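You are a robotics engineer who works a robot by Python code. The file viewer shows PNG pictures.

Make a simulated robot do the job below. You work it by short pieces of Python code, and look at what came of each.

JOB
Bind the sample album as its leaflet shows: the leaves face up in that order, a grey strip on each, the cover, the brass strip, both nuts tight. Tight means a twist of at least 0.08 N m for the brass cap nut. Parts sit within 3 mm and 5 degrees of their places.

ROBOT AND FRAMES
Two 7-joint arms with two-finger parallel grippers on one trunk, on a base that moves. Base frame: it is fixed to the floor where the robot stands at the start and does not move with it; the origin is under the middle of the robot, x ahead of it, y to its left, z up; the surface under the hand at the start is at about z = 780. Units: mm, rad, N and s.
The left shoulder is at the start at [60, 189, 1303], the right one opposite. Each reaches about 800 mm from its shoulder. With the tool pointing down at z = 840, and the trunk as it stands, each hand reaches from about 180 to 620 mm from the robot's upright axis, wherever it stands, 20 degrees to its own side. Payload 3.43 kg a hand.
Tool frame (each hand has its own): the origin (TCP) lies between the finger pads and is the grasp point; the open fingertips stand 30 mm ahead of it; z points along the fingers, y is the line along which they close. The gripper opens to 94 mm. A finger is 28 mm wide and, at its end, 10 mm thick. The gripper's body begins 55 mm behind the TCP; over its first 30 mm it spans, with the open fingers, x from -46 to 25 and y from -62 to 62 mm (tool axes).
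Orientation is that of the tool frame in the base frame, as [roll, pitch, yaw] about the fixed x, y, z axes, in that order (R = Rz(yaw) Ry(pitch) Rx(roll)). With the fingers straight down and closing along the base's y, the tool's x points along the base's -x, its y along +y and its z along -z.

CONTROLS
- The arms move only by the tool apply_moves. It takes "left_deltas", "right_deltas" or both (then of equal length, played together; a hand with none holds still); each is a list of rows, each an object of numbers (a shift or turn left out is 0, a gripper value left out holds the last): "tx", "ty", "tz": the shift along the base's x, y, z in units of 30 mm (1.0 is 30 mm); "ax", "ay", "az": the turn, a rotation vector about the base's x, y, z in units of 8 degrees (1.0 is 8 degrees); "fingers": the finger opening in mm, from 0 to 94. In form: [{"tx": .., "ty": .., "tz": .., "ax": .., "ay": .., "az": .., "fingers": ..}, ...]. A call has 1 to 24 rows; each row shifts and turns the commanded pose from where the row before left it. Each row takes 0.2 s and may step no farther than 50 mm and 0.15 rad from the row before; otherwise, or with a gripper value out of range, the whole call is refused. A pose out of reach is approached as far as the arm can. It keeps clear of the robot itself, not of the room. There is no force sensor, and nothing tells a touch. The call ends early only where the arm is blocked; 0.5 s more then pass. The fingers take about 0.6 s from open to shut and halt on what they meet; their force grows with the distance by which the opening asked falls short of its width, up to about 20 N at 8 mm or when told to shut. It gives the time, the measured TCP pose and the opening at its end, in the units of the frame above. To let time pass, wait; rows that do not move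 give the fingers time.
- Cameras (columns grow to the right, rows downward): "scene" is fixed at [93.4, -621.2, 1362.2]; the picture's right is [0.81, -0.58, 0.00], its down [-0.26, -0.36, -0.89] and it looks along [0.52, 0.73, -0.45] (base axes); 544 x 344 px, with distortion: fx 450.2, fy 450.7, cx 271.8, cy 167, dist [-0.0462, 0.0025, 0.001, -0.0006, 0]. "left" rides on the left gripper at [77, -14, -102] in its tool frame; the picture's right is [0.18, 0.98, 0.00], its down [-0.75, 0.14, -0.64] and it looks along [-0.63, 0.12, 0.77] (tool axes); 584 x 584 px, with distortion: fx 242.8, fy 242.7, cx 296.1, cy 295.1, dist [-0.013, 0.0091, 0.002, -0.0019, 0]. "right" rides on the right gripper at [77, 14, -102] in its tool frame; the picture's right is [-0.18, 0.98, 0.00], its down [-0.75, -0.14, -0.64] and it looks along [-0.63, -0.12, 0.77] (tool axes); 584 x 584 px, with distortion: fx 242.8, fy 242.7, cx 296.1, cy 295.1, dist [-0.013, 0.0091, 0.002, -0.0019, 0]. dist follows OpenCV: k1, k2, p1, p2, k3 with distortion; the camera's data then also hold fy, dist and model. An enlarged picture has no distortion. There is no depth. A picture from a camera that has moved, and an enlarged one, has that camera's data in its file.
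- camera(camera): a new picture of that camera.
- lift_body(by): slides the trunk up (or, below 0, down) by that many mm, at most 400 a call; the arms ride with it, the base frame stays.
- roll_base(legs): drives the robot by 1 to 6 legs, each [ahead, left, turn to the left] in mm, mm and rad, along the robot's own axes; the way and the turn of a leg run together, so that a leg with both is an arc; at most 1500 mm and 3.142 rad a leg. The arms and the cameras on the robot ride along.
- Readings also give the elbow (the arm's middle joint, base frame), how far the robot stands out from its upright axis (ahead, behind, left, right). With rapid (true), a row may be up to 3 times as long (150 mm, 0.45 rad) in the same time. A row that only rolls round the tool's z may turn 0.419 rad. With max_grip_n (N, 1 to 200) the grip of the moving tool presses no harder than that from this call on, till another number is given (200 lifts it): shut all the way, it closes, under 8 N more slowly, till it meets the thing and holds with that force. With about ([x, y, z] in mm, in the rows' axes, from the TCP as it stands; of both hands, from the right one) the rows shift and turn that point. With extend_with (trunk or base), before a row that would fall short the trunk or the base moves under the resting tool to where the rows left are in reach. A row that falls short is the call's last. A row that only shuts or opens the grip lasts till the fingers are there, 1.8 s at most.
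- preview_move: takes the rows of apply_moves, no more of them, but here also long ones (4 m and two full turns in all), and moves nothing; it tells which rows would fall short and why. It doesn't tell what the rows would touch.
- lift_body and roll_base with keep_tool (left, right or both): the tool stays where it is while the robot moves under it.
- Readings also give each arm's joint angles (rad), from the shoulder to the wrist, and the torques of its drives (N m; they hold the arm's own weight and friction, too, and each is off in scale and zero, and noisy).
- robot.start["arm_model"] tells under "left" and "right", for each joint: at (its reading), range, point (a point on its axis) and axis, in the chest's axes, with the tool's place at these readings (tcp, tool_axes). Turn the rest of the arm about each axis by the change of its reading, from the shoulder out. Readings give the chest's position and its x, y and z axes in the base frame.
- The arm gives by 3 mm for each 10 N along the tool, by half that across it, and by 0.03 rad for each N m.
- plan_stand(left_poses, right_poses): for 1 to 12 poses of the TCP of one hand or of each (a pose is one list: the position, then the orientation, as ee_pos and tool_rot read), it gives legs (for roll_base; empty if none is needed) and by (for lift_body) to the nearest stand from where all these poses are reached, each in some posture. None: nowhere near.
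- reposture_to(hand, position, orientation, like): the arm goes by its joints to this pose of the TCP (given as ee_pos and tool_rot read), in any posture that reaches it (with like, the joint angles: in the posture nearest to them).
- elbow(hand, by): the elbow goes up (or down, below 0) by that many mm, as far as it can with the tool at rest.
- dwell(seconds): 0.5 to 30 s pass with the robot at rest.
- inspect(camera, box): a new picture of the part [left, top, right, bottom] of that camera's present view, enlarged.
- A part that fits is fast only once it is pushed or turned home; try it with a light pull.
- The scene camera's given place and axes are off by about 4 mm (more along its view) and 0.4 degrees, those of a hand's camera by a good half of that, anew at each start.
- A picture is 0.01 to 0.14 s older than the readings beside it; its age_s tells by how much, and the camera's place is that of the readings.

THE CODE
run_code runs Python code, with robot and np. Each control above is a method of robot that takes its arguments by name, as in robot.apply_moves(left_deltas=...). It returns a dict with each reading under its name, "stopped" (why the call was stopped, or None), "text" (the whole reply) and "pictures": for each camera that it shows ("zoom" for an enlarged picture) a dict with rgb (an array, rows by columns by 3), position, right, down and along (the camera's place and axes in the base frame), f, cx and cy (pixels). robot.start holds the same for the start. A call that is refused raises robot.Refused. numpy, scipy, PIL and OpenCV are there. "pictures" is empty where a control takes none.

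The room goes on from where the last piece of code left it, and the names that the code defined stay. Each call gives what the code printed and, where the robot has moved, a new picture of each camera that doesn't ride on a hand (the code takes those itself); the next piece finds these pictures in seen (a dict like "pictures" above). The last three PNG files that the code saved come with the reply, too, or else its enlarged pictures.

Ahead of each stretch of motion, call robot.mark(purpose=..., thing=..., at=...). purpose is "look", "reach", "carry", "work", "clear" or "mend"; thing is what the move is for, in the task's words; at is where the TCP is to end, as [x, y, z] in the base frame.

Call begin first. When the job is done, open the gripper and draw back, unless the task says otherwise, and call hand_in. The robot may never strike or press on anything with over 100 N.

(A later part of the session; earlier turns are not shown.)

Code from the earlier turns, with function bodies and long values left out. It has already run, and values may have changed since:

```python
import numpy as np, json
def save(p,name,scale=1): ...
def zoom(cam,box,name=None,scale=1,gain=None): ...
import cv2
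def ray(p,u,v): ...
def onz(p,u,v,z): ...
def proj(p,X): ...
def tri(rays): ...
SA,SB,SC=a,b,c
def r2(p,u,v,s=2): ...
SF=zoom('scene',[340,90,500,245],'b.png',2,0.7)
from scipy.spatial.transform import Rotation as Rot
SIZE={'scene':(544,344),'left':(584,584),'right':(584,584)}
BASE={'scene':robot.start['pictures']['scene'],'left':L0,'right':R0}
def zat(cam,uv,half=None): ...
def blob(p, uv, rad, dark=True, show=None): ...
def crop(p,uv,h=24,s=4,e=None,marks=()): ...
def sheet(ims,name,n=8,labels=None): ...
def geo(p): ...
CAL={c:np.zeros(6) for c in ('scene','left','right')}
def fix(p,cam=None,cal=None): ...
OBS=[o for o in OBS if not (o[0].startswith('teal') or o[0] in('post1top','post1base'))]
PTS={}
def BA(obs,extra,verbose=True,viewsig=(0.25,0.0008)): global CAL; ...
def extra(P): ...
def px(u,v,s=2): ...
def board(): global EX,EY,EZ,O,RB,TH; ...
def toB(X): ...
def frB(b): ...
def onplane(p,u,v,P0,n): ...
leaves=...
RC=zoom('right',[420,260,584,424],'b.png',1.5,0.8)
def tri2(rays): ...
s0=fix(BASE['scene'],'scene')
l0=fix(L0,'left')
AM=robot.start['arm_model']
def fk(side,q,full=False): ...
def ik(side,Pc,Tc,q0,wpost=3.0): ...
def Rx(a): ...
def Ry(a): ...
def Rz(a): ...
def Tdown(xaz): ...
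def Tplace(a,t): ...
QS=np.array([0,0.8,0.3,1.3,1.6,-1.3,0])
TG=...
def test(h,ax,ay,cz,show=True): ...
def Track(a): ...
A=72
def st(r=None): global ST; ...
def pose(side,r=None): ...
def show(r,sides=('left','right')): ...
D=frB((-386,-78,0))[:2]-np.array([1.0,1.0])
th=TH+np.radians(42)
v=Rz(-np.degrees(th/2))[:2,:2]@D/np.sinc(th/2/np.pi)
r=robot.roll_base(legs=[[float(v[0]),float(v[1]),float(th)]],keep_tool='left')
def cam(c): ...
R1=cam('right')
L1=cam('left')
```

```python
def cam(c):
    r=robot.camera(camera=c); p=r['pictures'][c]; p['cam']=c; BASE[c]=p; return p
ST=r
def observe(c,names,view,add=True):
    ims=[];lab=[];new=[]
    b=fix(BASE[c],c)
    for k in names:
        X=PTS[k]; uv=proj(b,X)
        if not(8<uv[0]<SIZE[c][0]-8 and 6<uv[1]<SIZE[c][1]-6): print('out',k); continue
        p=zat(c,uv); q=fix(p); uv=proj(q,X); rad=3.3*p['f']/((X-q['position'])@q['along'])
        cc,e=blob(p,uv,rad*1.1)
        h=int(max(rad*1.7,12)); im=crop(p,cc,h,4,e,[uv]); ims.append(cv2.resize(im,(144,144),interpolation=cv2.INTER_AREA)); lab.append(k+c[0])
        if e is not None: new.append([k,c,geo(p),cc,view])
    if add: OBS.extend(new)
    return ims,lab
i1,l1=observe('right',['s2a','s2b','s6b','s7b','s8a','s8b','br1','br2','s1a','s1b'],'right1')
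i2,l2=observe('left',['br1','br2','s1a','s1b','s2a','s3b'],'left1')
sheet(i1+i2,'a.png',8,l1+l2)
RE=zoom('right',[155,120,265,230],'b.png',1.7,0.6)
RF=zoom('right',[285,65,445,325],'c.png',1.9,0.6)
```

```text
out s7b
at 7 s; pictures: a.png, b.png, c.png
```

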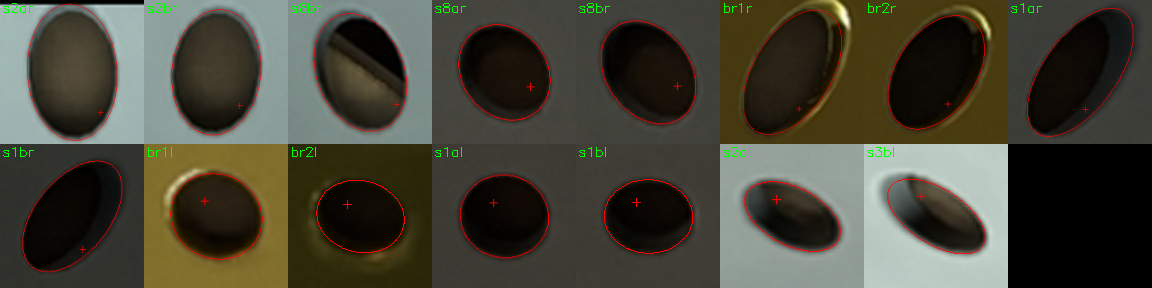

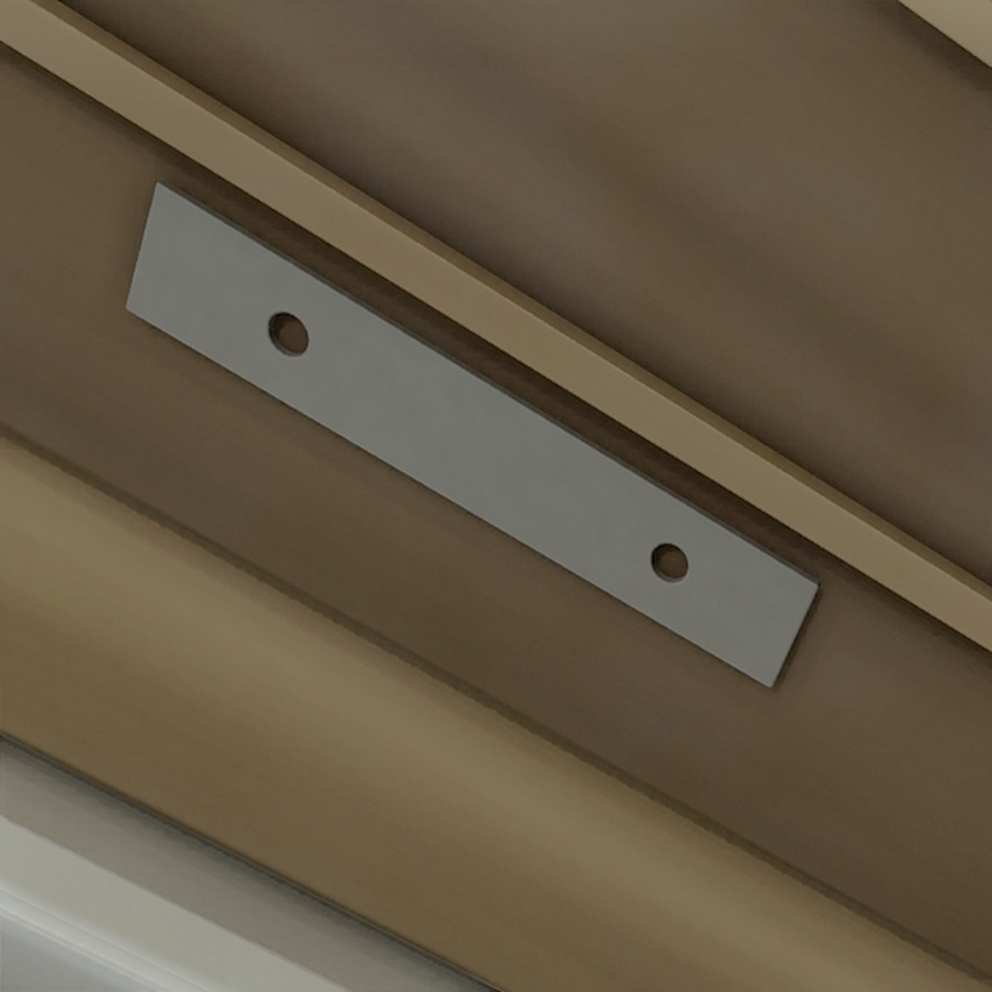

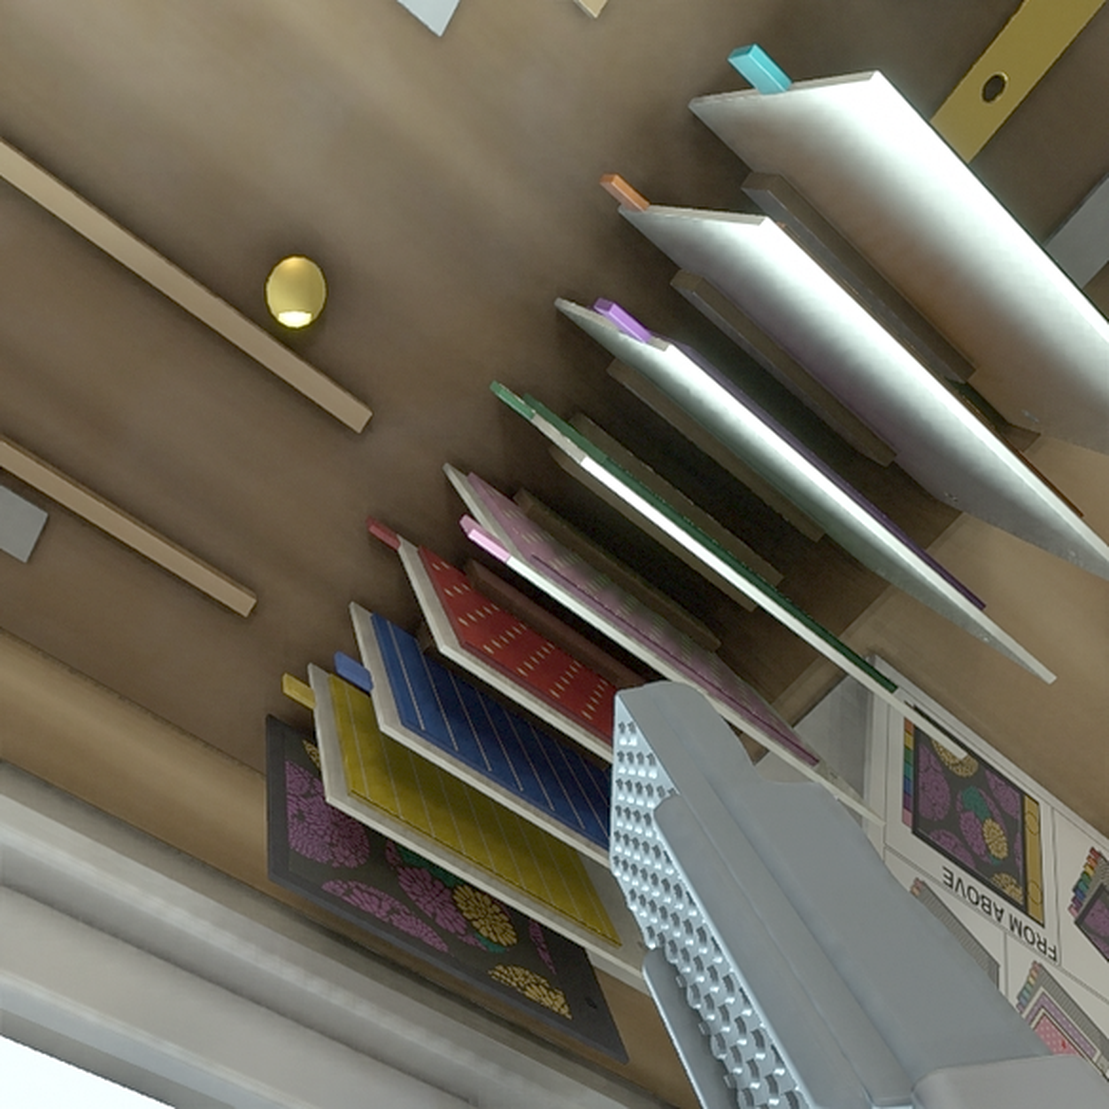

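```python
OBS=[o for o in OBS if not (o[4]=='right1' and o[0] in('br1','br2')) and not(o[1]=='left' and o[0]=='s3b')]
VV=BA(OBS,extra,viewsig=(0.7,0.0015)); board()
for k,v in VV.items(): print(k,v[:3],np.degrees(v[3:]))
def fixv(p,view):
    c=view.rstrip('0123456789'); return fix(p,c,{c:CAL[c]+VV.get(view,0)})
rf=fixv(RF,'right1'); re=fixv(RE,'right1'); sa=fix(SA,'scene')
ZB=PTS['s1a'][2]-3
tf={'teal':(877,71),'orange':(767,217),'purple':(670,343),'green':(582,460),'pink':(508,562),'red':(440,652),'blue':(381,731),'yellow':(329,803),'cover':(270,881)}
for k in tf:
    X,e=tri([ray(rf,*px(*tf[k],1.9)),ray(sa,*px(*leaves[k][1]))]); print(k,toB(X),np.round(e,1))
print('s8',[toB(onz(re,*px(*q,1.7),ZB+3)) for q in((159,183),(818,588),(772,687),(127,308))])
print('rail',[toB(onz(re,*px(*q,1.7),ZB+7)) for q in((400,240),(400,283))])
X,e=tri([ray(rf,*px(249,616,1.9)),ray(fix(SC,'scene'),*px(338,42))]); print('rail end',toB(X),e)
X,e=tri([ray(rf,*px(296,291,1.9)),ray(fix(SC,'scene'),*px(275,107))]); print('nut',toB(X),e)
rc=fixv(RC,'right0'); r1=fixv(R1,'right1')
print('bot',tri2([ray(re,*px(150,828,1.7)),ray(rc,*px(600,458,1.5))]))
print('top',tri2([ray(re,*px(150,905,1.7)),ray(rc,*px(600,515,1.5))]))
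print('junc',tri2([ray(rf,*px(150,970,1.9)),ray(rc,*px(600,548,1.5))]))
```

```text
cost 12.104127602321192 183
scene [ 3.27 -1.48  4.  ] [ 0.04  0.25 -0.18]
left [-0.55  1.76 -0.18] [0.15 0.15 0.02]
right [-0.27 -2.16  0.61] [-0.05 -0.02 -0.01]
br1 [494.52 300.06 791.58] [1.51 1.29 2.27]
br2 [563.99 305.77 791.55] [1.65 1.35 2.27]
c+- [646.21   2.42 794.29] [1.86 1.35 2.22]
c-+ [481.77 181.38 794.23] [1.51 1.21 2.22]
c-- [499.89 -11.85 794.25] [1.53 1.27 2.22]
p1 [522.64 161.95 849.4 ] [1.52 1.19 2.11]
p2 [592.11 168.24 849.42] [1.67 1.37 2.11]
s1a [480.92 360.66 792.54] [1.51 1.39 2.26]
s1b [550.4  366.89 792.54] [1.63 1.44 2.26]
s2a [659.99  64.95 792.58] [1.84 1.3  2.25]
s2b [651.93 134.26 792.54] [1.81 1.28 2.26]
s3a [518.14 -60.44 792.54] [1.55 1.27 2.26]
s3b [587.74 -65.16 792.54] [1.71 1.31 2.26]
s4a [ 583.92 -135.96  796.33] [1.78 1.46 2.38]
s4b [ 653.08 -126.99  796.24] [1.94 1.48 2.33]
s5a [ 612.65 -198.76  792.54] [1.84 1.53 2.26]
s5b [ 675.15 -167.81  792.54] [1.98 1.55 2.26]
s6a [705.91 -23.8  794.74] [1.99 1.39 2.24]
s6b [767.34   8.72 800.53] [2.14 1.43 2.23]
s7a [ 741.14 -129.54  795.39] [2.16 1.58 2.28]
s7b [ 810.12 -123.89  803.96] [2.33 1.64 2.29]
s8a [864.72 109.74 792.53] [2.43 1.5  2.26]
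s8b [871.17  40.31 792.54] [2.46 1.52 2.26]
left0 [0.25 0.55 0.01] [ 0.01  0.05 -0.02]
left1 [-0.35 -0.25 -0.02] [ 0.03 -0.01  0.03]
right0 [-0.23 -0.42 -0.09] [ 0.02 -0.01 -0.04]
right1 [0.18 0.09 0.12] [-0.04  0.01  0.04]
teal [ 68.09  61.52 910.36] [0.5 0.5]
orange [ 98.94  61.37 910.69] [0.6 0.6]
purple [129.39  61.11 910.95] [0.3 0.3]
green [161.24  61.75 910.07] [0. 0.]
pink [192.47  62.81 909.58] [0.3 0.3]
red [224.19  63.09 908.76] [0.2 0.2]
blue [254.64  62.78 909.9 ] [0.1 0.1]
yellow [285.96  63.41 909.14] [0.5 0.5]
cover [318.83  60.8  916.89] [0.2 0.2]
s8 [array([ 290.54, -176.97,  792.54]), array([290.72, -57.93, 792.54]), array([311.6 , -57.92, 792.54]), array([ 311.94, -177.02,  792.54])]
rail [array([ 276.14, -139.71,  796.54]), array([ 282.26, -137.76,  796.54])]
rail end [281.13  28.01 797.24] [0.010383205552342697, 0.010383205552262917]
nut [178.19 -17.04 802.12] [0.2132752145612967, 0.2132752145614961]
bot (array([343.53,   0.  , 890.18]), [1.7053025658242404e-13, 3.410605131648481e-13])
top (array([338.92,   0.  , 916.96]), [1.1368683772161603e-13, 2.8421709430404007e-13])
junc (array([385.38,   0.  , 905.06]), [2.842170943040401e-14, 1.1368683772161603e-13])
at 7 s; pictures: none, as the robot has not moved
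```

```python
SH=zoom('scene',[250,85,340,142],'a.png',2,0.8)
RG=zoom('right',[60,130,160,230],'b.png',1.5,0.8)
SI=zoom('scene',[380,140,470,197],'c.png',2,0.8)
```

```text
at 7 s; pictures: a.png, b.png, c.png
```

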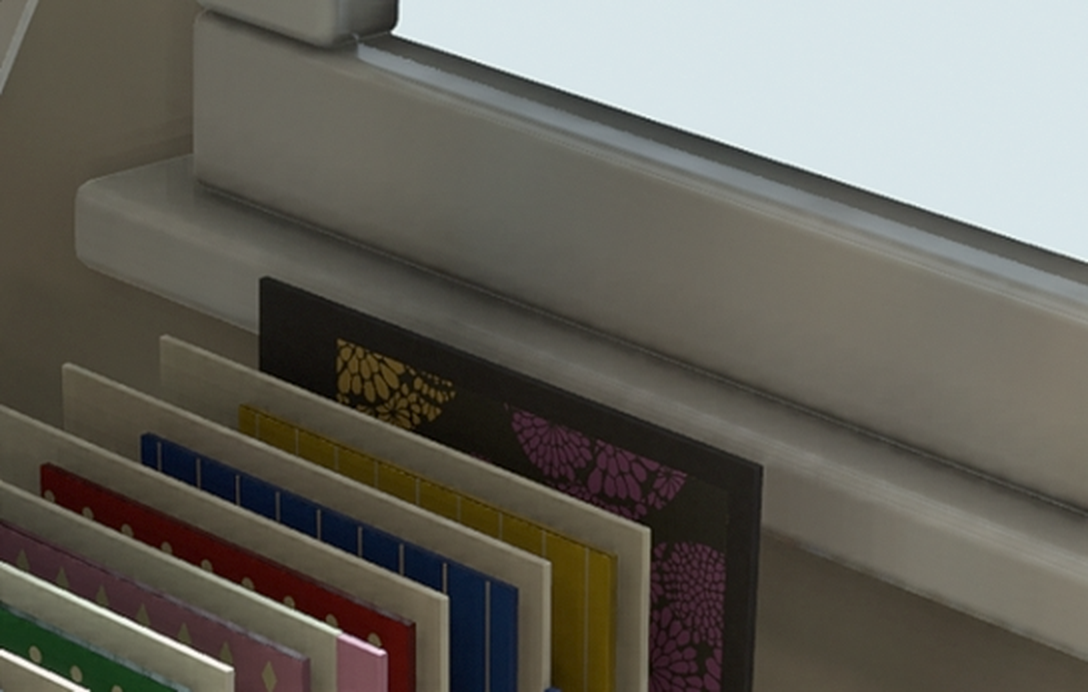

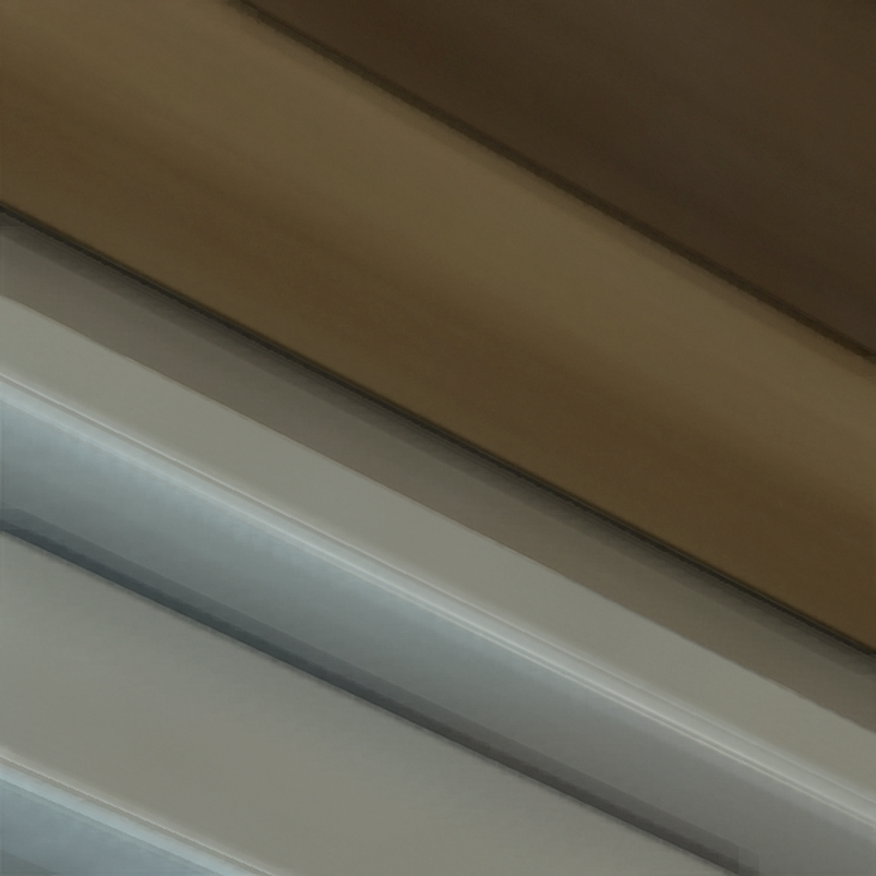

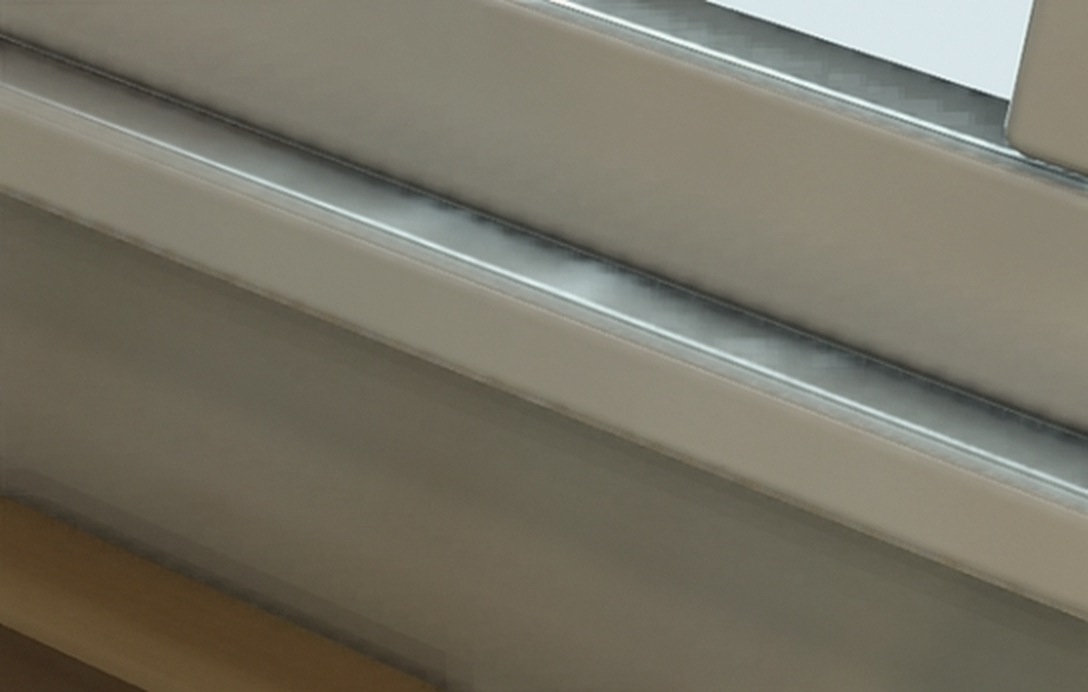

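```python
rg=fixv(RG,'right1'); si=fix(SI,'scene')
print('bot',tri2([ray(rg,*px(438,513,1.5)),ray(si,*px(544,403))]))
print('top',tri2([ray(rg,*px(438,600,1.5)),ray(si,*px(544,293))]))
print('junc',tri2([ray(rg,*px(438,738,1.5)),ray(si,*px(544,237))]))
print('frametop',tri2([ray(rg,*px(100,805,1.5)),ray(si,*px(700,58))]))
# gripper body from scene picture at the start
sf=fix(SF,'scene'); P0=np.array([489.5,-356.1,1116.9]); T0=np.diag([-1.,1,-1])
def tool(uv,x): return T0.T@(onplane(sf,*px(*uv),P0+T0@np.array([x,0,0]),T0[:,0])-P0)
for n,uv,x in (('rail near bottom',(672,312),23),('rail far bottom',(340,183),23),('rail near top',(672,235),23),('purple near',(700,220),25),('purple top',(700,100),25),('purple far',(358,100),25),('tip near out',(655,638),12),('tip near in',(626,622),12),('step',(683,545),14),('step in',(640,520),14),('mount',(735,380),16),('mount top',(742,340),16),('tipfar in',(328,460),12),('tipfar out',(304,445),12)):
    print(n,tool(uv,x))
```

```text
bot (array([361.04,   0.  , 878.67]), [1.7053025658242404e-13, 2.8421709430404007e-13])
top (array([359.65,   0.  , 902.08]), [2.8421709430404007e-13, 5.684341886080802e-14])
junc (array([382.24,   0.  , 902.08]), [1.9895196601282805e-13, 1.7053025658242404e-13])
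frametop (array([379.11,   0.  , 951.07]), [2.2737367544323206e-13, 5.684341886080802e-14])
rail near bottom [ 23.   -47.79 -58.6 ]
rail far bottom [ 23.    48.49 -57.12]
rail near top [ 23.   -44.23 -75.61]
purple near [ 25.   -51.06 -81.97]
purple top [  25.    -45.69 -107.09]
purple far [ 25.    44.16 -80.96]
tip near out [ 12.   -53.72  28.33]
tip near in [ 12.   -45.62  28.29]
step [ 14.   -56.72  -0.06]
step in [ 14.   -45.02  -0.93]
mount [ 16.   -61.42 -45.57]
mount top [ 16.   -61.01 -55.14]
tipfar in [12.   50.77 28.52]
tipfar out [12.   59.86 27.95]
at 7 s; pictures: none, as the robot has not moved
```

```python
robot.mark(purpose='reach',thing='red leaf',at=[float(x) for x in frB((224,66,886))])
r=robot.lift_body(by=-100); show(r); print(r['chest position'],r['chest axes'],r['robot x, y, heading'])
R2=cam('right'); L2=cam('left')
i1,l1=observe('right',['s2b','s6b','s8a','s8b','s1a','s1b'],'right2')
i2,l2=observe('left',['br1','br2','s1a','s1b','s2a','s3a'],'left2')
sheet(i1+i2,'a.png',8,l1+l2); save(L2,'b.png',1.5)
```

```text
t 8.9 stopped None
left B [-163.03  216.29  963.3 ] grip 93.8 q [-0.39  0.44  0.47  1.93 -0.    0.29 -0.42] z [-0. -0. -1.] x [-1.    0.07  0.  ]
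right B [ 214.2    -7.75 1015.8 ] grip 94.0 q [ 0.37  0.78  0.05  1.57  0.    0.74 -0.37] z [-0. -0. -1.] x [-0.73 -0.68  0.  ]
[179.7, 56.6, 1204.3] [[0.6719, 0.7406, -0.0016], [-0.7406, 0.6719, 0.0009], [0.0017, 0.0006, 1.0]] [179.3, 52.4, 0.836]
out s1a
out s3a
at 9 s; pictures: scene, a.png, b.png
```

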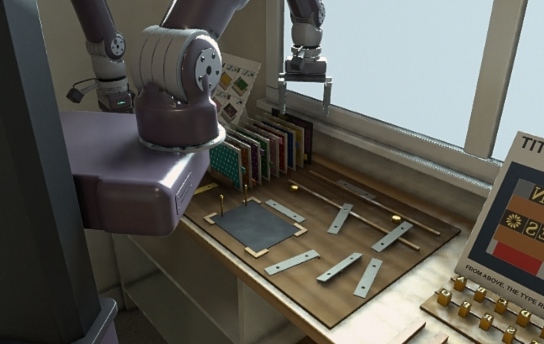

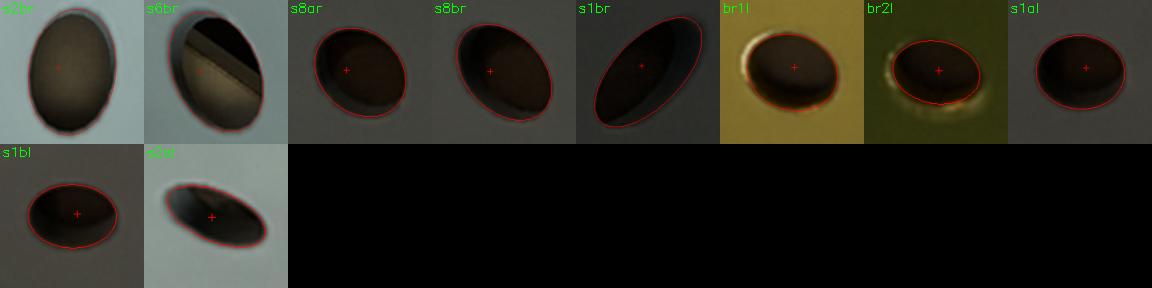

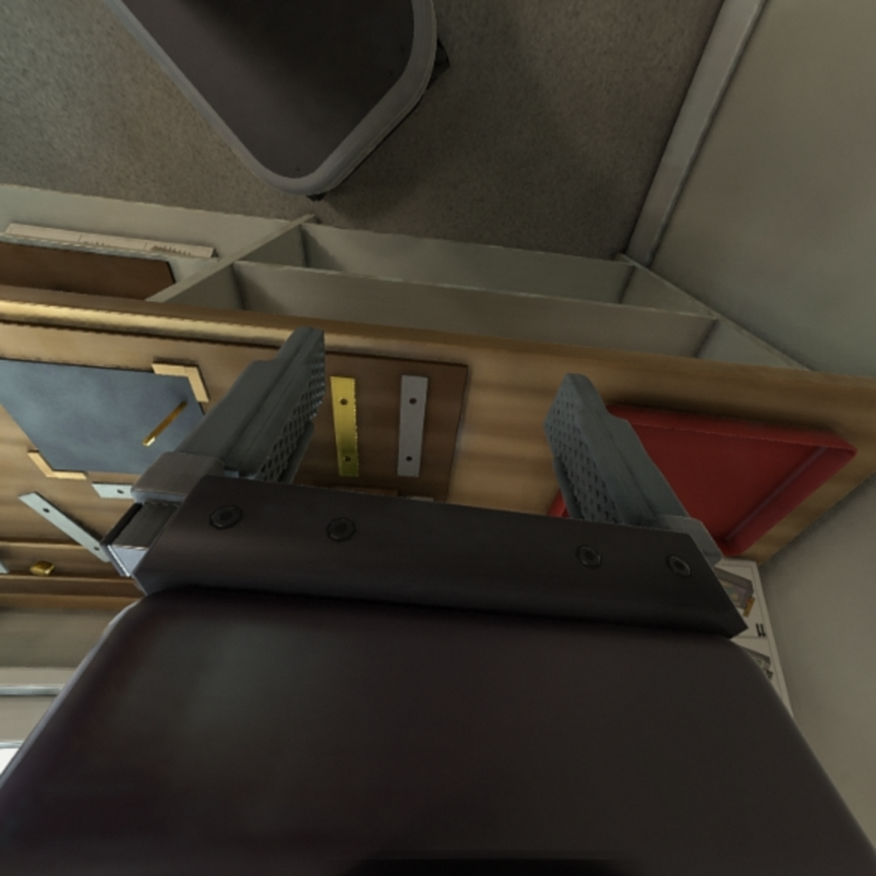

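```python
from scipy.spatial.transform import Slerp
from scipy.interpolate import PchipInterpolator
VV=BA(OBS,extra,verbose=False,viewsig=(0.7,0.0012)); board(); ZB=PTS['s1a'][2]-3
print(O,np.degrees(TH),ZB,{k:np.round(v,3) for k,v in CAL.items()})
# freeze the board frame
def chest():
    return toB(ST['chest position']), RB.T@np.array(ST['chest axes']).T
def fkB(side,q):
    c,C=chest(); P,T,pts=fk(side,q,True); return c+C@P,C@T,c+pts@C.T
def ikB(side,P,T,q0):
    c,C=chest(); return ik(side,C.T@(np.array(P,float)-c),C.T@T,np.array(q0,float))
def boxpts(x,y,z,n=3): return np.array([[a,b,c] for a in np.linspace(*x,n) for b in np.linspace(*y,n) for c in np.linspace(*z,n)])
def handpts(side,g):
    s=1 if side=='right' else -1; h=g/2
    parts={'tip':np.vstack([boxpts((-14,14),(h,h+10),(0,30)),boxpts((-14,14),(-h-10,-h),(0,30))]),
     'finger':np.vstack([boxpts((-16,16),(h,h+15),(-55,0)),boxpts((-16,16),(-h-15,-h),(-55,0))]),
     'body':np.vstack([boxpts((-25,25),(-51,51),(-110,-56),4),boxpts((-46,-25),(-18,18),(-110,-75))]),
     'cam':np.array([[x,14*s+y,z] for x,z in((111,-117),(90,-91),(65,-113),(86,-139)) for y in(-18,18)]),
     'wrist':np.array([[46*np.cos(a),46*np.sin(a),z] for a in np.arange(0,6.28,0.524) for z in(-115,-150,-205,-240)])}
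    return parts
def env():
    E={'board':((-95,343),(-392,244),(700,ZB)),'sill':((360,420),(-1500,420),(878,902)),'frame':((380,420),(-1500,400),(902,951)),'wall':((403,500),(-1500,800),(700,2000)),
     'rail1':((196,204),(-371,29),(780,797.5)),'rail2':((276,283),(-371,29),(780,797.5)),'post1':((-38,-32),(-3,3),(780,850)),'post2':((32,38),(-3,3),(780,850)),
     'title':((210,360),(-800,-449),(780,1045)),'leaflet':((158,300),(266,700),(780,1080)),'stack':((-74,74),(-172,23),(780,STACK))}
    for k in INRACK: E[k]=((LX[k]-3,LX[k]+4),(49,232),(780,917 if k=='cover' else 910))
    E.update(LOOSE); return E
STACK=794.5
LX={'teal':68.1,'orange':99,'purple':129.6,'green':161.2,'pink':192.3,'red':224,'blue':254.8,'yellow':286,'cover':318.9}
INRACK=list(LX)
LOOSE={'nut1':((167,190),(-28,-6),(780,804)),'nut2':((246,268),(-284,-262),(780,804)),'s6':((105,225),(-222,-155),(780,804)),'s7':((132,252),(-321,-299),(780,808)),'s4':((-25,95),(-314,-288),(780,802))}
def clearance(side,poses,g,skip=(),held=None,top=4):
    E=env(); best={}
    for i,(P,T) in enumerate(poses):
        parts=handpts(side,g[i] if np.ndim(g) else g)
        if held is not None: parts['held']=held
        for pn,pts in parts.items():
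            W=P+pts@T.T
            for en,b in E.items():
                if en in skip or (pn,en) in skip: continue
                b=np.array(b); d=np.maximum(b[:,0]-W,W-b[:,1]); dd=np.where(d.max(1)<0,d.max(1),np.linalg.norm(np.maximum(d,0),axis=1)).min()
                if dd<best.get((pn,en),(1e9,))[0]: best[(pn,en)]=(dd,i)
    return [(k,round(v[0],1),v[1]) for k,v in sorted(best.items(),key=lambda t:t[1][0])[:top]]
def jpath(side,qs,n=12):
    out=[]
    for a,b in zip(qs[:-1],qs[1:]):
        for t in np.linspace(0,1,n): out.append(fkB(side,np.array(a)*(1-t)+np.array(b)*t)[:2])
    return out
A=68
def Tleaf(a,lean): return Ry(-lean)@Track(a)
Tg=Tleaf(A,1.3); Pg=np.array([223.8,66.5,886.5]); Ppre=Pg-110*Tg[:,2]
q0=np.array(ST['right_joint angles']); q1,e,m=ikB('right',Ppre,Tg,[0.9,1.3,0.1,1.3,-1.8,-1.2,0.5]); print(q1,e,m)
jp=jpath('right',[q0,q1],15)
for P,T in jp: print(P,T[:,2])
print(clearance('right',jp,94))
```

```text
[557.25 165.17 849.33] 5.173047830039597 789.4675751055179 {'scene': array([ 3.28, -1.31,  3.34,  0.  ,  0.  , -0.  ]), 'left': array([-0.17,  1.37, -0.71,  0.  ,  0.  ,  0.  ]), 'right': array([-0.81, -2.05,  0.46, -0.  ,  0.  , -0.  ])}
[ 0.86  1.24  0.18  1.36 -1.81 -1.25  0.35] 1.2950805922275452e-05 0.6319925227670007
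[ 212.74   -8.   1017.93] [-0.  0. -1.]
[ 248.06  -28.43 1004.5 ] [ 0.13 -0.03 -0.99]
[280.5  -44.71 994.29] [ 0.26 -0.04 -0.97]
[309.11 -56.34 986.34] [ 0.37 -0.02 -0.93]
[332.98 -63.18 979.71] [ 0.47  0.02 -0.88]
[351.29 -65.49 973.62] [ 0.54  0.09 -0.84]
[363.32 -63.85 967.49] [ 0.59  0.17 -0.79]
[368.54 -59.14 960.99] [ 0.61  0.28 -0.74]
[366.62 -52.44 954.1 ] [ 0.6   0.39 -0.7 ]
[357.5  -44.92 947.01] [ 0.56  0.5  -0.66]
[341.42 -37.84 940.17] [ 0.49  0.62 -0.62]
[318.93 -32.37 934.16] [ 0.4   0.72 -0.57]
[290.87 -29.6  929.66] [ 0.28  0.81 -0.52]
[258.39 -30.42 927.31] [ 0.15  0.88 -0.45]
[222.84 -35.5  927.67] [ 0.01  0.93 -0.37]
[(('tip', 'wall'), np.float64(-30.1), 7), (('tip', 'frame'), np.float64(-18.8), 10), (('finger', 'wall'), np.float64(-16.2), 7), (('finger', 'frame'), np.float64(-4.1), 10)]
at 9 s; pictures: none, as the robot has not moved
```

```python
def poseB(side,r=None):
    P,T=pose(side,r); return toB(P),RB.T@T
CMD={s:poseB(s) for s in('left','right')}; GRIP={'left':94,'right':94}
def dense(start,wps,blend=1.0,v=42.,w=0.135):
    # wps: list of (P,T[,fingers]); unit of the parameter is one full-speed row
    Ps=[np.array(start[0],float)];Qs=[Rot.from_matrix(start[1]).as_quat()];Gs=[float(start[2])]
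    ds=0.02
    for wp in wps:
        P=np.array(wp[0],float);T=wp[1];g=float(wp[2]) if len(wp)>2 and wp[2] is not None else Gs[-1]
        sp=wp[3] if len(wp)>3 else 1.0
        R0=Rot.from_quat(Qs[-1]); dv=(Rot.from_matrix(T)*R0.inv()).as_rotvec(); P0=Ps[-1]; g0=Gs[-1]
        L=max(np.linalg.norm(P-P0)/v,np.linalg.norm(dv)/w,abs(g-g0)/28)/sp; n=max(int(np.ceil(L/ds)),1)
        for t in np.arange(1,n+1)/n:
            Ps.append(P0+t*(P-P0)); q=(Rot.from_rotvec(dv*t)*R0).as_quat(); Qs.append(q if q@Qs[-1]>0 else -q); Gs.append(g0+t*(g-g0))
    X=np.hstack([np.array(Ps),np.array(Qs),np.array(Gs)[:,None]])
    k=max(int(blend/ds),1); X=np.vstack([np.repeat(X[:1],k,0),X,np.repeat(X[-1:],k,0)])
    ker=np.ones(k+1)/(k+1); X=np.stack([np.convolve(X[:,i],ker,'valid') for i in range(8)],1)
    return X,(len(X)-1)*ds
def sample(X,n):
    idx=np.linspace(0,len(X)-1,n+1)[1:]; Y=np.stack([np.interp(idx,np.arange(len(X)),X[:,i]) for i in range(8)],1)
    return [(y[:3],Rot.from_quat(y[3:7]).as_matrix(),float(np.clip(y[7],0,94))) for y in Y]
def plan(side,wps,blend=1.5,n=None,start=None,**kw):
    X,L=dense(start or (*CMD[side],GRIP[side]),wps,blend,**kw); return sample(X,max(n or 0,int(np.ceil(L))))
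def rows(prev,poses,g0):
    out=[];P0,T0=prev
    for P,T,g in poses:
        d=RB@(P-P0)/30; a=RB@Rot.from_matrix(T@T0.T).as_rotvec()/np.radians(8)
        row=dict(tx=d[0],ty=d[1],tz=d[2],ax=a[0],ay=a[1],az=a[2]); row={k:round(float(x),5) for k,x in row.items()}
        if abs(g-g0)>1e-3: row['fingers']=round(g,2); g0=g
        out.append(row);P0,T0=P,T
    return out
def preview(side,poses):
    r=robot.preview_move(**{side+'_deltas':rows(CMD[side],poses[:24],GRIP[side])}); return r['text']
def run(left=None,right=None,quiet=False,**kw):
    pl={s:p for s,p in(('left',left),('right',right)) if p}
    n=max(len(p) for p in pl.values())
    for s in pl: pl[s]=list(pl[s])+[pl[s][-1]]*(n-len(pl[s]))
    for i in range(0,n,24):
        args={s+'_deltas':rows(CMD[s],p[i:i+24],GRIP[s]) for s,p in pl.items()}
        r=robot.apply_moves(**args,**kw); st(r)
        for s,p in pl.items(): CMD[s]=p[i:i+24][-1][:2]; GRIP[s]=p[i:i+24][-1][2]
        if r['stopped']: print('STOPPED',r['text']); break
    if not quiet:
        for s in pl:
            P,T=poseB(s); print(s,'t',r['time_s'],'P',P,'err',P-CMD[s][0],'rot',np.degrees(Rot.from_matrix(T@CMD[s][1].T).as_rotvec()),'grip',r[s+'_gripper_width'],'q',np.array(r[s+'_joint angles']))
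    return r
def aim(z,xhint):
    z=np.array(z,float); z/=np.linalg.norm(z); x=np.array(xhint,float); x-=z*(x@z); x/=np.linalg.norm(x); return np.stack([x,np.cross(z,x),z],1)
def track(side,poses,q=None):
    q=np.array(q if q is not None else ST[side+'_joint angles']); out=[]
    for p in poses:
        q,e,m=ikB(side,p[0],p[1],q); out.append(np.r_[q,e,m])
    return np.array(out)
def mark(purpose,thing,P): robot.mark(purpose=purpose,thing=thing,at=[round(float(x),1) for x in frB(P)])
pr=plan('right',[((220,-25,985),aim((.58,.24,-.78),(-.58,-.62,-.53)),60),((222,-32,950),aim((.45,.66,-.6),(-.3,-.5,-.8)),30),(Ppre,Tg,16)],blend=3)
print(len(pr)); print(track('right',pr)); print(clearance('right',[p[:2] for p in pr],[p[2] for p in pr]))
print(preview('right',pr))
```

```text
17
[[ 0.38  0.81 -0.01  1.63 -0.    0.7  -0.38  0.    0.26]
 [ 0.38  0.76  0.03  1.67  0.    0.59 -0.38  0.    0.37]
 [ 0.39  0.7   0.11  1.73  0.01  0.42 -0.4   0.    0.54]
 [ 0.4   0.62  0.22  1.79  0.07  0.2  -0.47  0.    0.67]
 [ 0.41  0.56  0.33  1.83 -0.87 -0.03  0.45  0.    0.74]
 [ 0.43  0.52  0.44  1.85 -0.23 -0.23 -0.2   0.    0.72]
 [ 0.47  0.51  0.51  1.85 -0.34 -0.41 -0.15  0.    0.71]
 [ 0.54  0.54  0.56  1.83 -0.54 -0.55 -0.06  0.    0.74]
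 [ 0.62  0.6   0.58  1.78 -0.77 -0.67  0.04  0.    0.78]
 [ 0.69  0.67  0.57  1.73 -0.97 -0.77  0.11  0.    0.84]
 [ 0.75  0.79  0.49  1.7  -1.15 -0.87  0.15  0.    0.86]
 [ 0.79  0.94  0.31  1.72 -1.31 -0.95  0.18  0.    0.77]
 [ 0.82  1.04  0.24  1.66 -1.48 -1.02  0.23  0.    0.69]
 [ 0.85  1.12  0.21  1.55 -1.63 -1.11  0.28  0.    0.66]
 [ 0.86  1.19  0.19  1.45 -1.73 -1.18  0.32  0.    0.64]
 [ 0.86  1.23  0.18  1.39 -1.79 -1.23  0.34  0.    0.63]
 [ 0.86  1.24  0.18  1.36 -1.81 -1.25  0.35  0.    0.63]]
[(('tip', 'red'), np.float64(51.9), 10), (('tip', 'pink'), np.float64(54.1), 12), (('tip', 'blue'), np.float64(56.2), 16), (('cam', 's6'), np.float64(63.9), 16)]
right hand would fall short: row 13, 14, 15, 16 (row 13: joint 6 at its end (1 is at the shoulder); short by 2.0 mm and 0.07 rad; another posture of the arm reaches the last pose; with extend_with the robot looks for a place from which the rows are in reach)
at 9 s; pictures: scene
```

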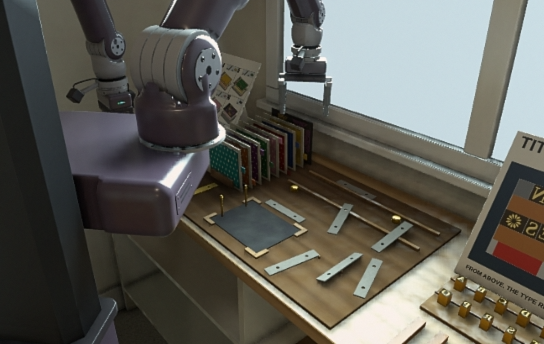

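```python
def shoulder(side):
    c,C=chest(); return c+C@np.array(AM[side]['point'][1])
SHR=shoulder('right'); print(SHR)
def inplane(P,beta,T0):
    d=np.array(P,float)-SHR; az=np.arctan2(d[1],d[0]); axis=np.array([np.sin(az),-np.cos(az),0])
    return Rot.from_rotvec(axis*np.radians(beta)).as_matrix()@T0
Pc,Tc=CMD['right']
for beta in (35,42,50,58):
  for dr in (0,-40):
    d=Pc-SHR; d[2]=0; d/=np.linalg.norm(d)
    Pv=Pc+dr*d+np.array([0,0,-25])
    pr=plan('right',[(Pv,inplane(Pv,beta,Tc),60),((222,-30,950),aim((.52,.66,-.54),(-.3,-.5,-.8)),30),(Ppre,Tg,16)],blend=2)
    print(beta,dr,len(pr),preview('right',pr)[:150])
```

```text
[-215.6  -174.18 1204.54]
35 0 16 every row is in reach
35 -40 16 every row is in reach
42 0 16 every row is in reach
42 -40 16 every row is in reach
50 0 17 every row is in reach
50 -40 17 every row is in reach
58 0 18 every row is in reach
58 -40 18 every row is in reach
at 9 s; pictures: scene
```

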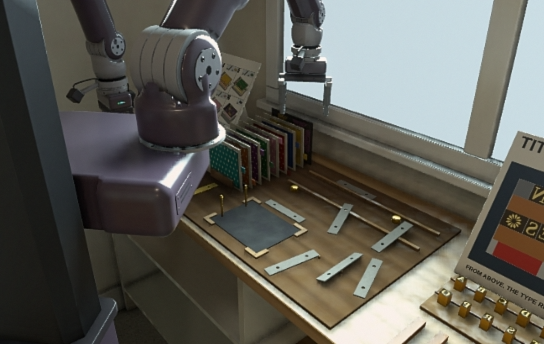

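```python
Pv=Pc+np.array([0,0,-25])
pr=plan('right',[(Pv,inplane(Pv,42,Tc),60),((222,-30,950),aim((.52,.66,-.54),(-.3,-.5,-.8)),30),(Ppre,Tg,16)],blend=2,n=18)
def strip(k):
    a,b=(toB(PTS[k+'a']),toB(PTS[k+'b'])) if k!='br' else (toB(PTS['br1']),toB(PTS['br2']))
    return (a+b)/2,(b-a)/np.linalg.norm(b-a)
c1,d1=strip('s1'); print(c1,d1)
T1=aim((0,0,-1),-d1)
pl=plan('left',[((c1[0],c1[1],ZB+30+35),T1,32,0.4)],blend=4,n=18)
print(preview('right',pr),preview('left',pl),clearance('right',[p[:2] for p in pr],[p[2] for p in pr]),clearance('left',[p[:2] for p in pl],[p[2] for p in pl]))
mark('reach','red leaf and grey strip',Ppre)
r=run(left=pl,right=pr)
R3=cam('right'); L3=cam('left'); save(R3,'a.png',1.6); save(L3,'b.png',1.6)
```

```text
[-23.64 201.74 792.46] [ 1. -0. -0.]
every row is in reach every row is in reach [(('tip', 'pink'), np.float64(47.6), 7), (('tip', 'red'), np.float64(48.1), 9), (('tip', 'blue'), np.float64(56.2), 17), (('tip', 'green'), np.float64(59.8), 5)] [(('tip', 'board'), np.float64(35.0), 17), (('body', 'teal'), np.float64(47.0), 17), (('finger', 'board'), np.float64(65.0), 17), (('finger', 'teal'), np.float64(72.7), 17)]
left t 13.7 P [-25.77 202.78 853.6 ] err [-2.13  1.04 -0.87] rot [0.21 0.06 0.01] grip 31.9 q [-0.52  1.03  0.33  1.3  -0.01  0.48 -0.21]
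right t 13.7 P [220.78 -36.32 930.5 ] err [-2.09 -0.83  2.8 ] rot [-0.18 -0.01  0.08] grip 16.6 q [ 0.86  1.22  0.19  1.38 -1.81 -1.25  0.34]
at 14 s; pictures: scene, a.png, b.png
```

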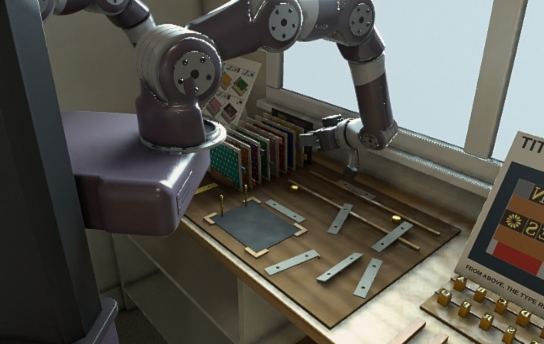

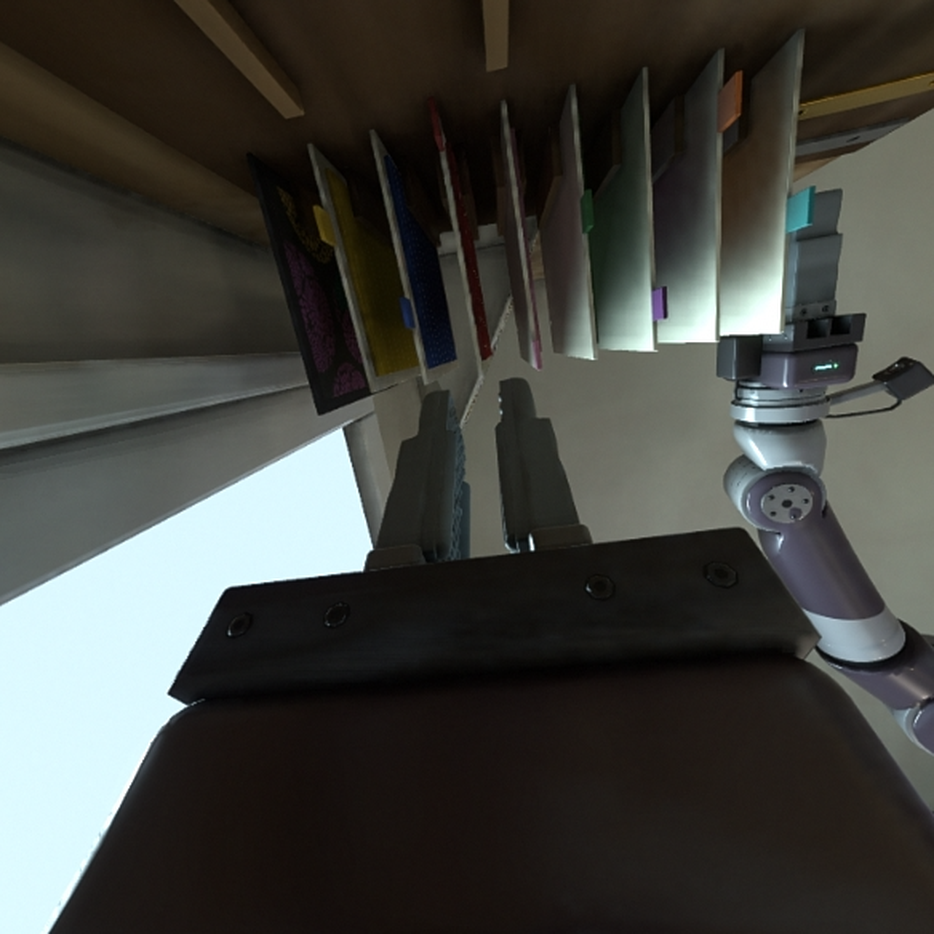

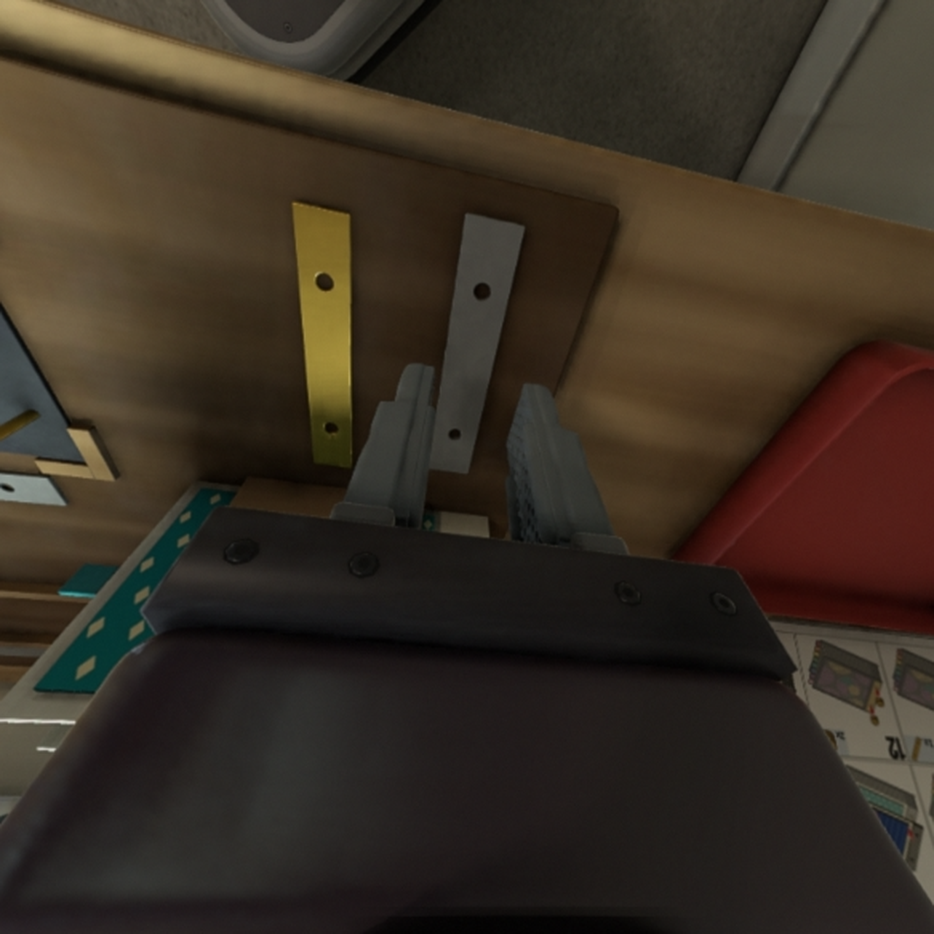

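```python
i2,l2=observe('left',['br1','br2','s1a','s1b','s2b'],'left3')
sheet(i2,'a.png',8,l2)
RH=zoom('right',[225,50,400,270],'b.png',2,0.55)
RI=zoom('right',[250,215,350,315],'c.png',1.8,0.55)
```

```text
out s2b
at 14 s; pictures: a.png, b.png, c.png
```

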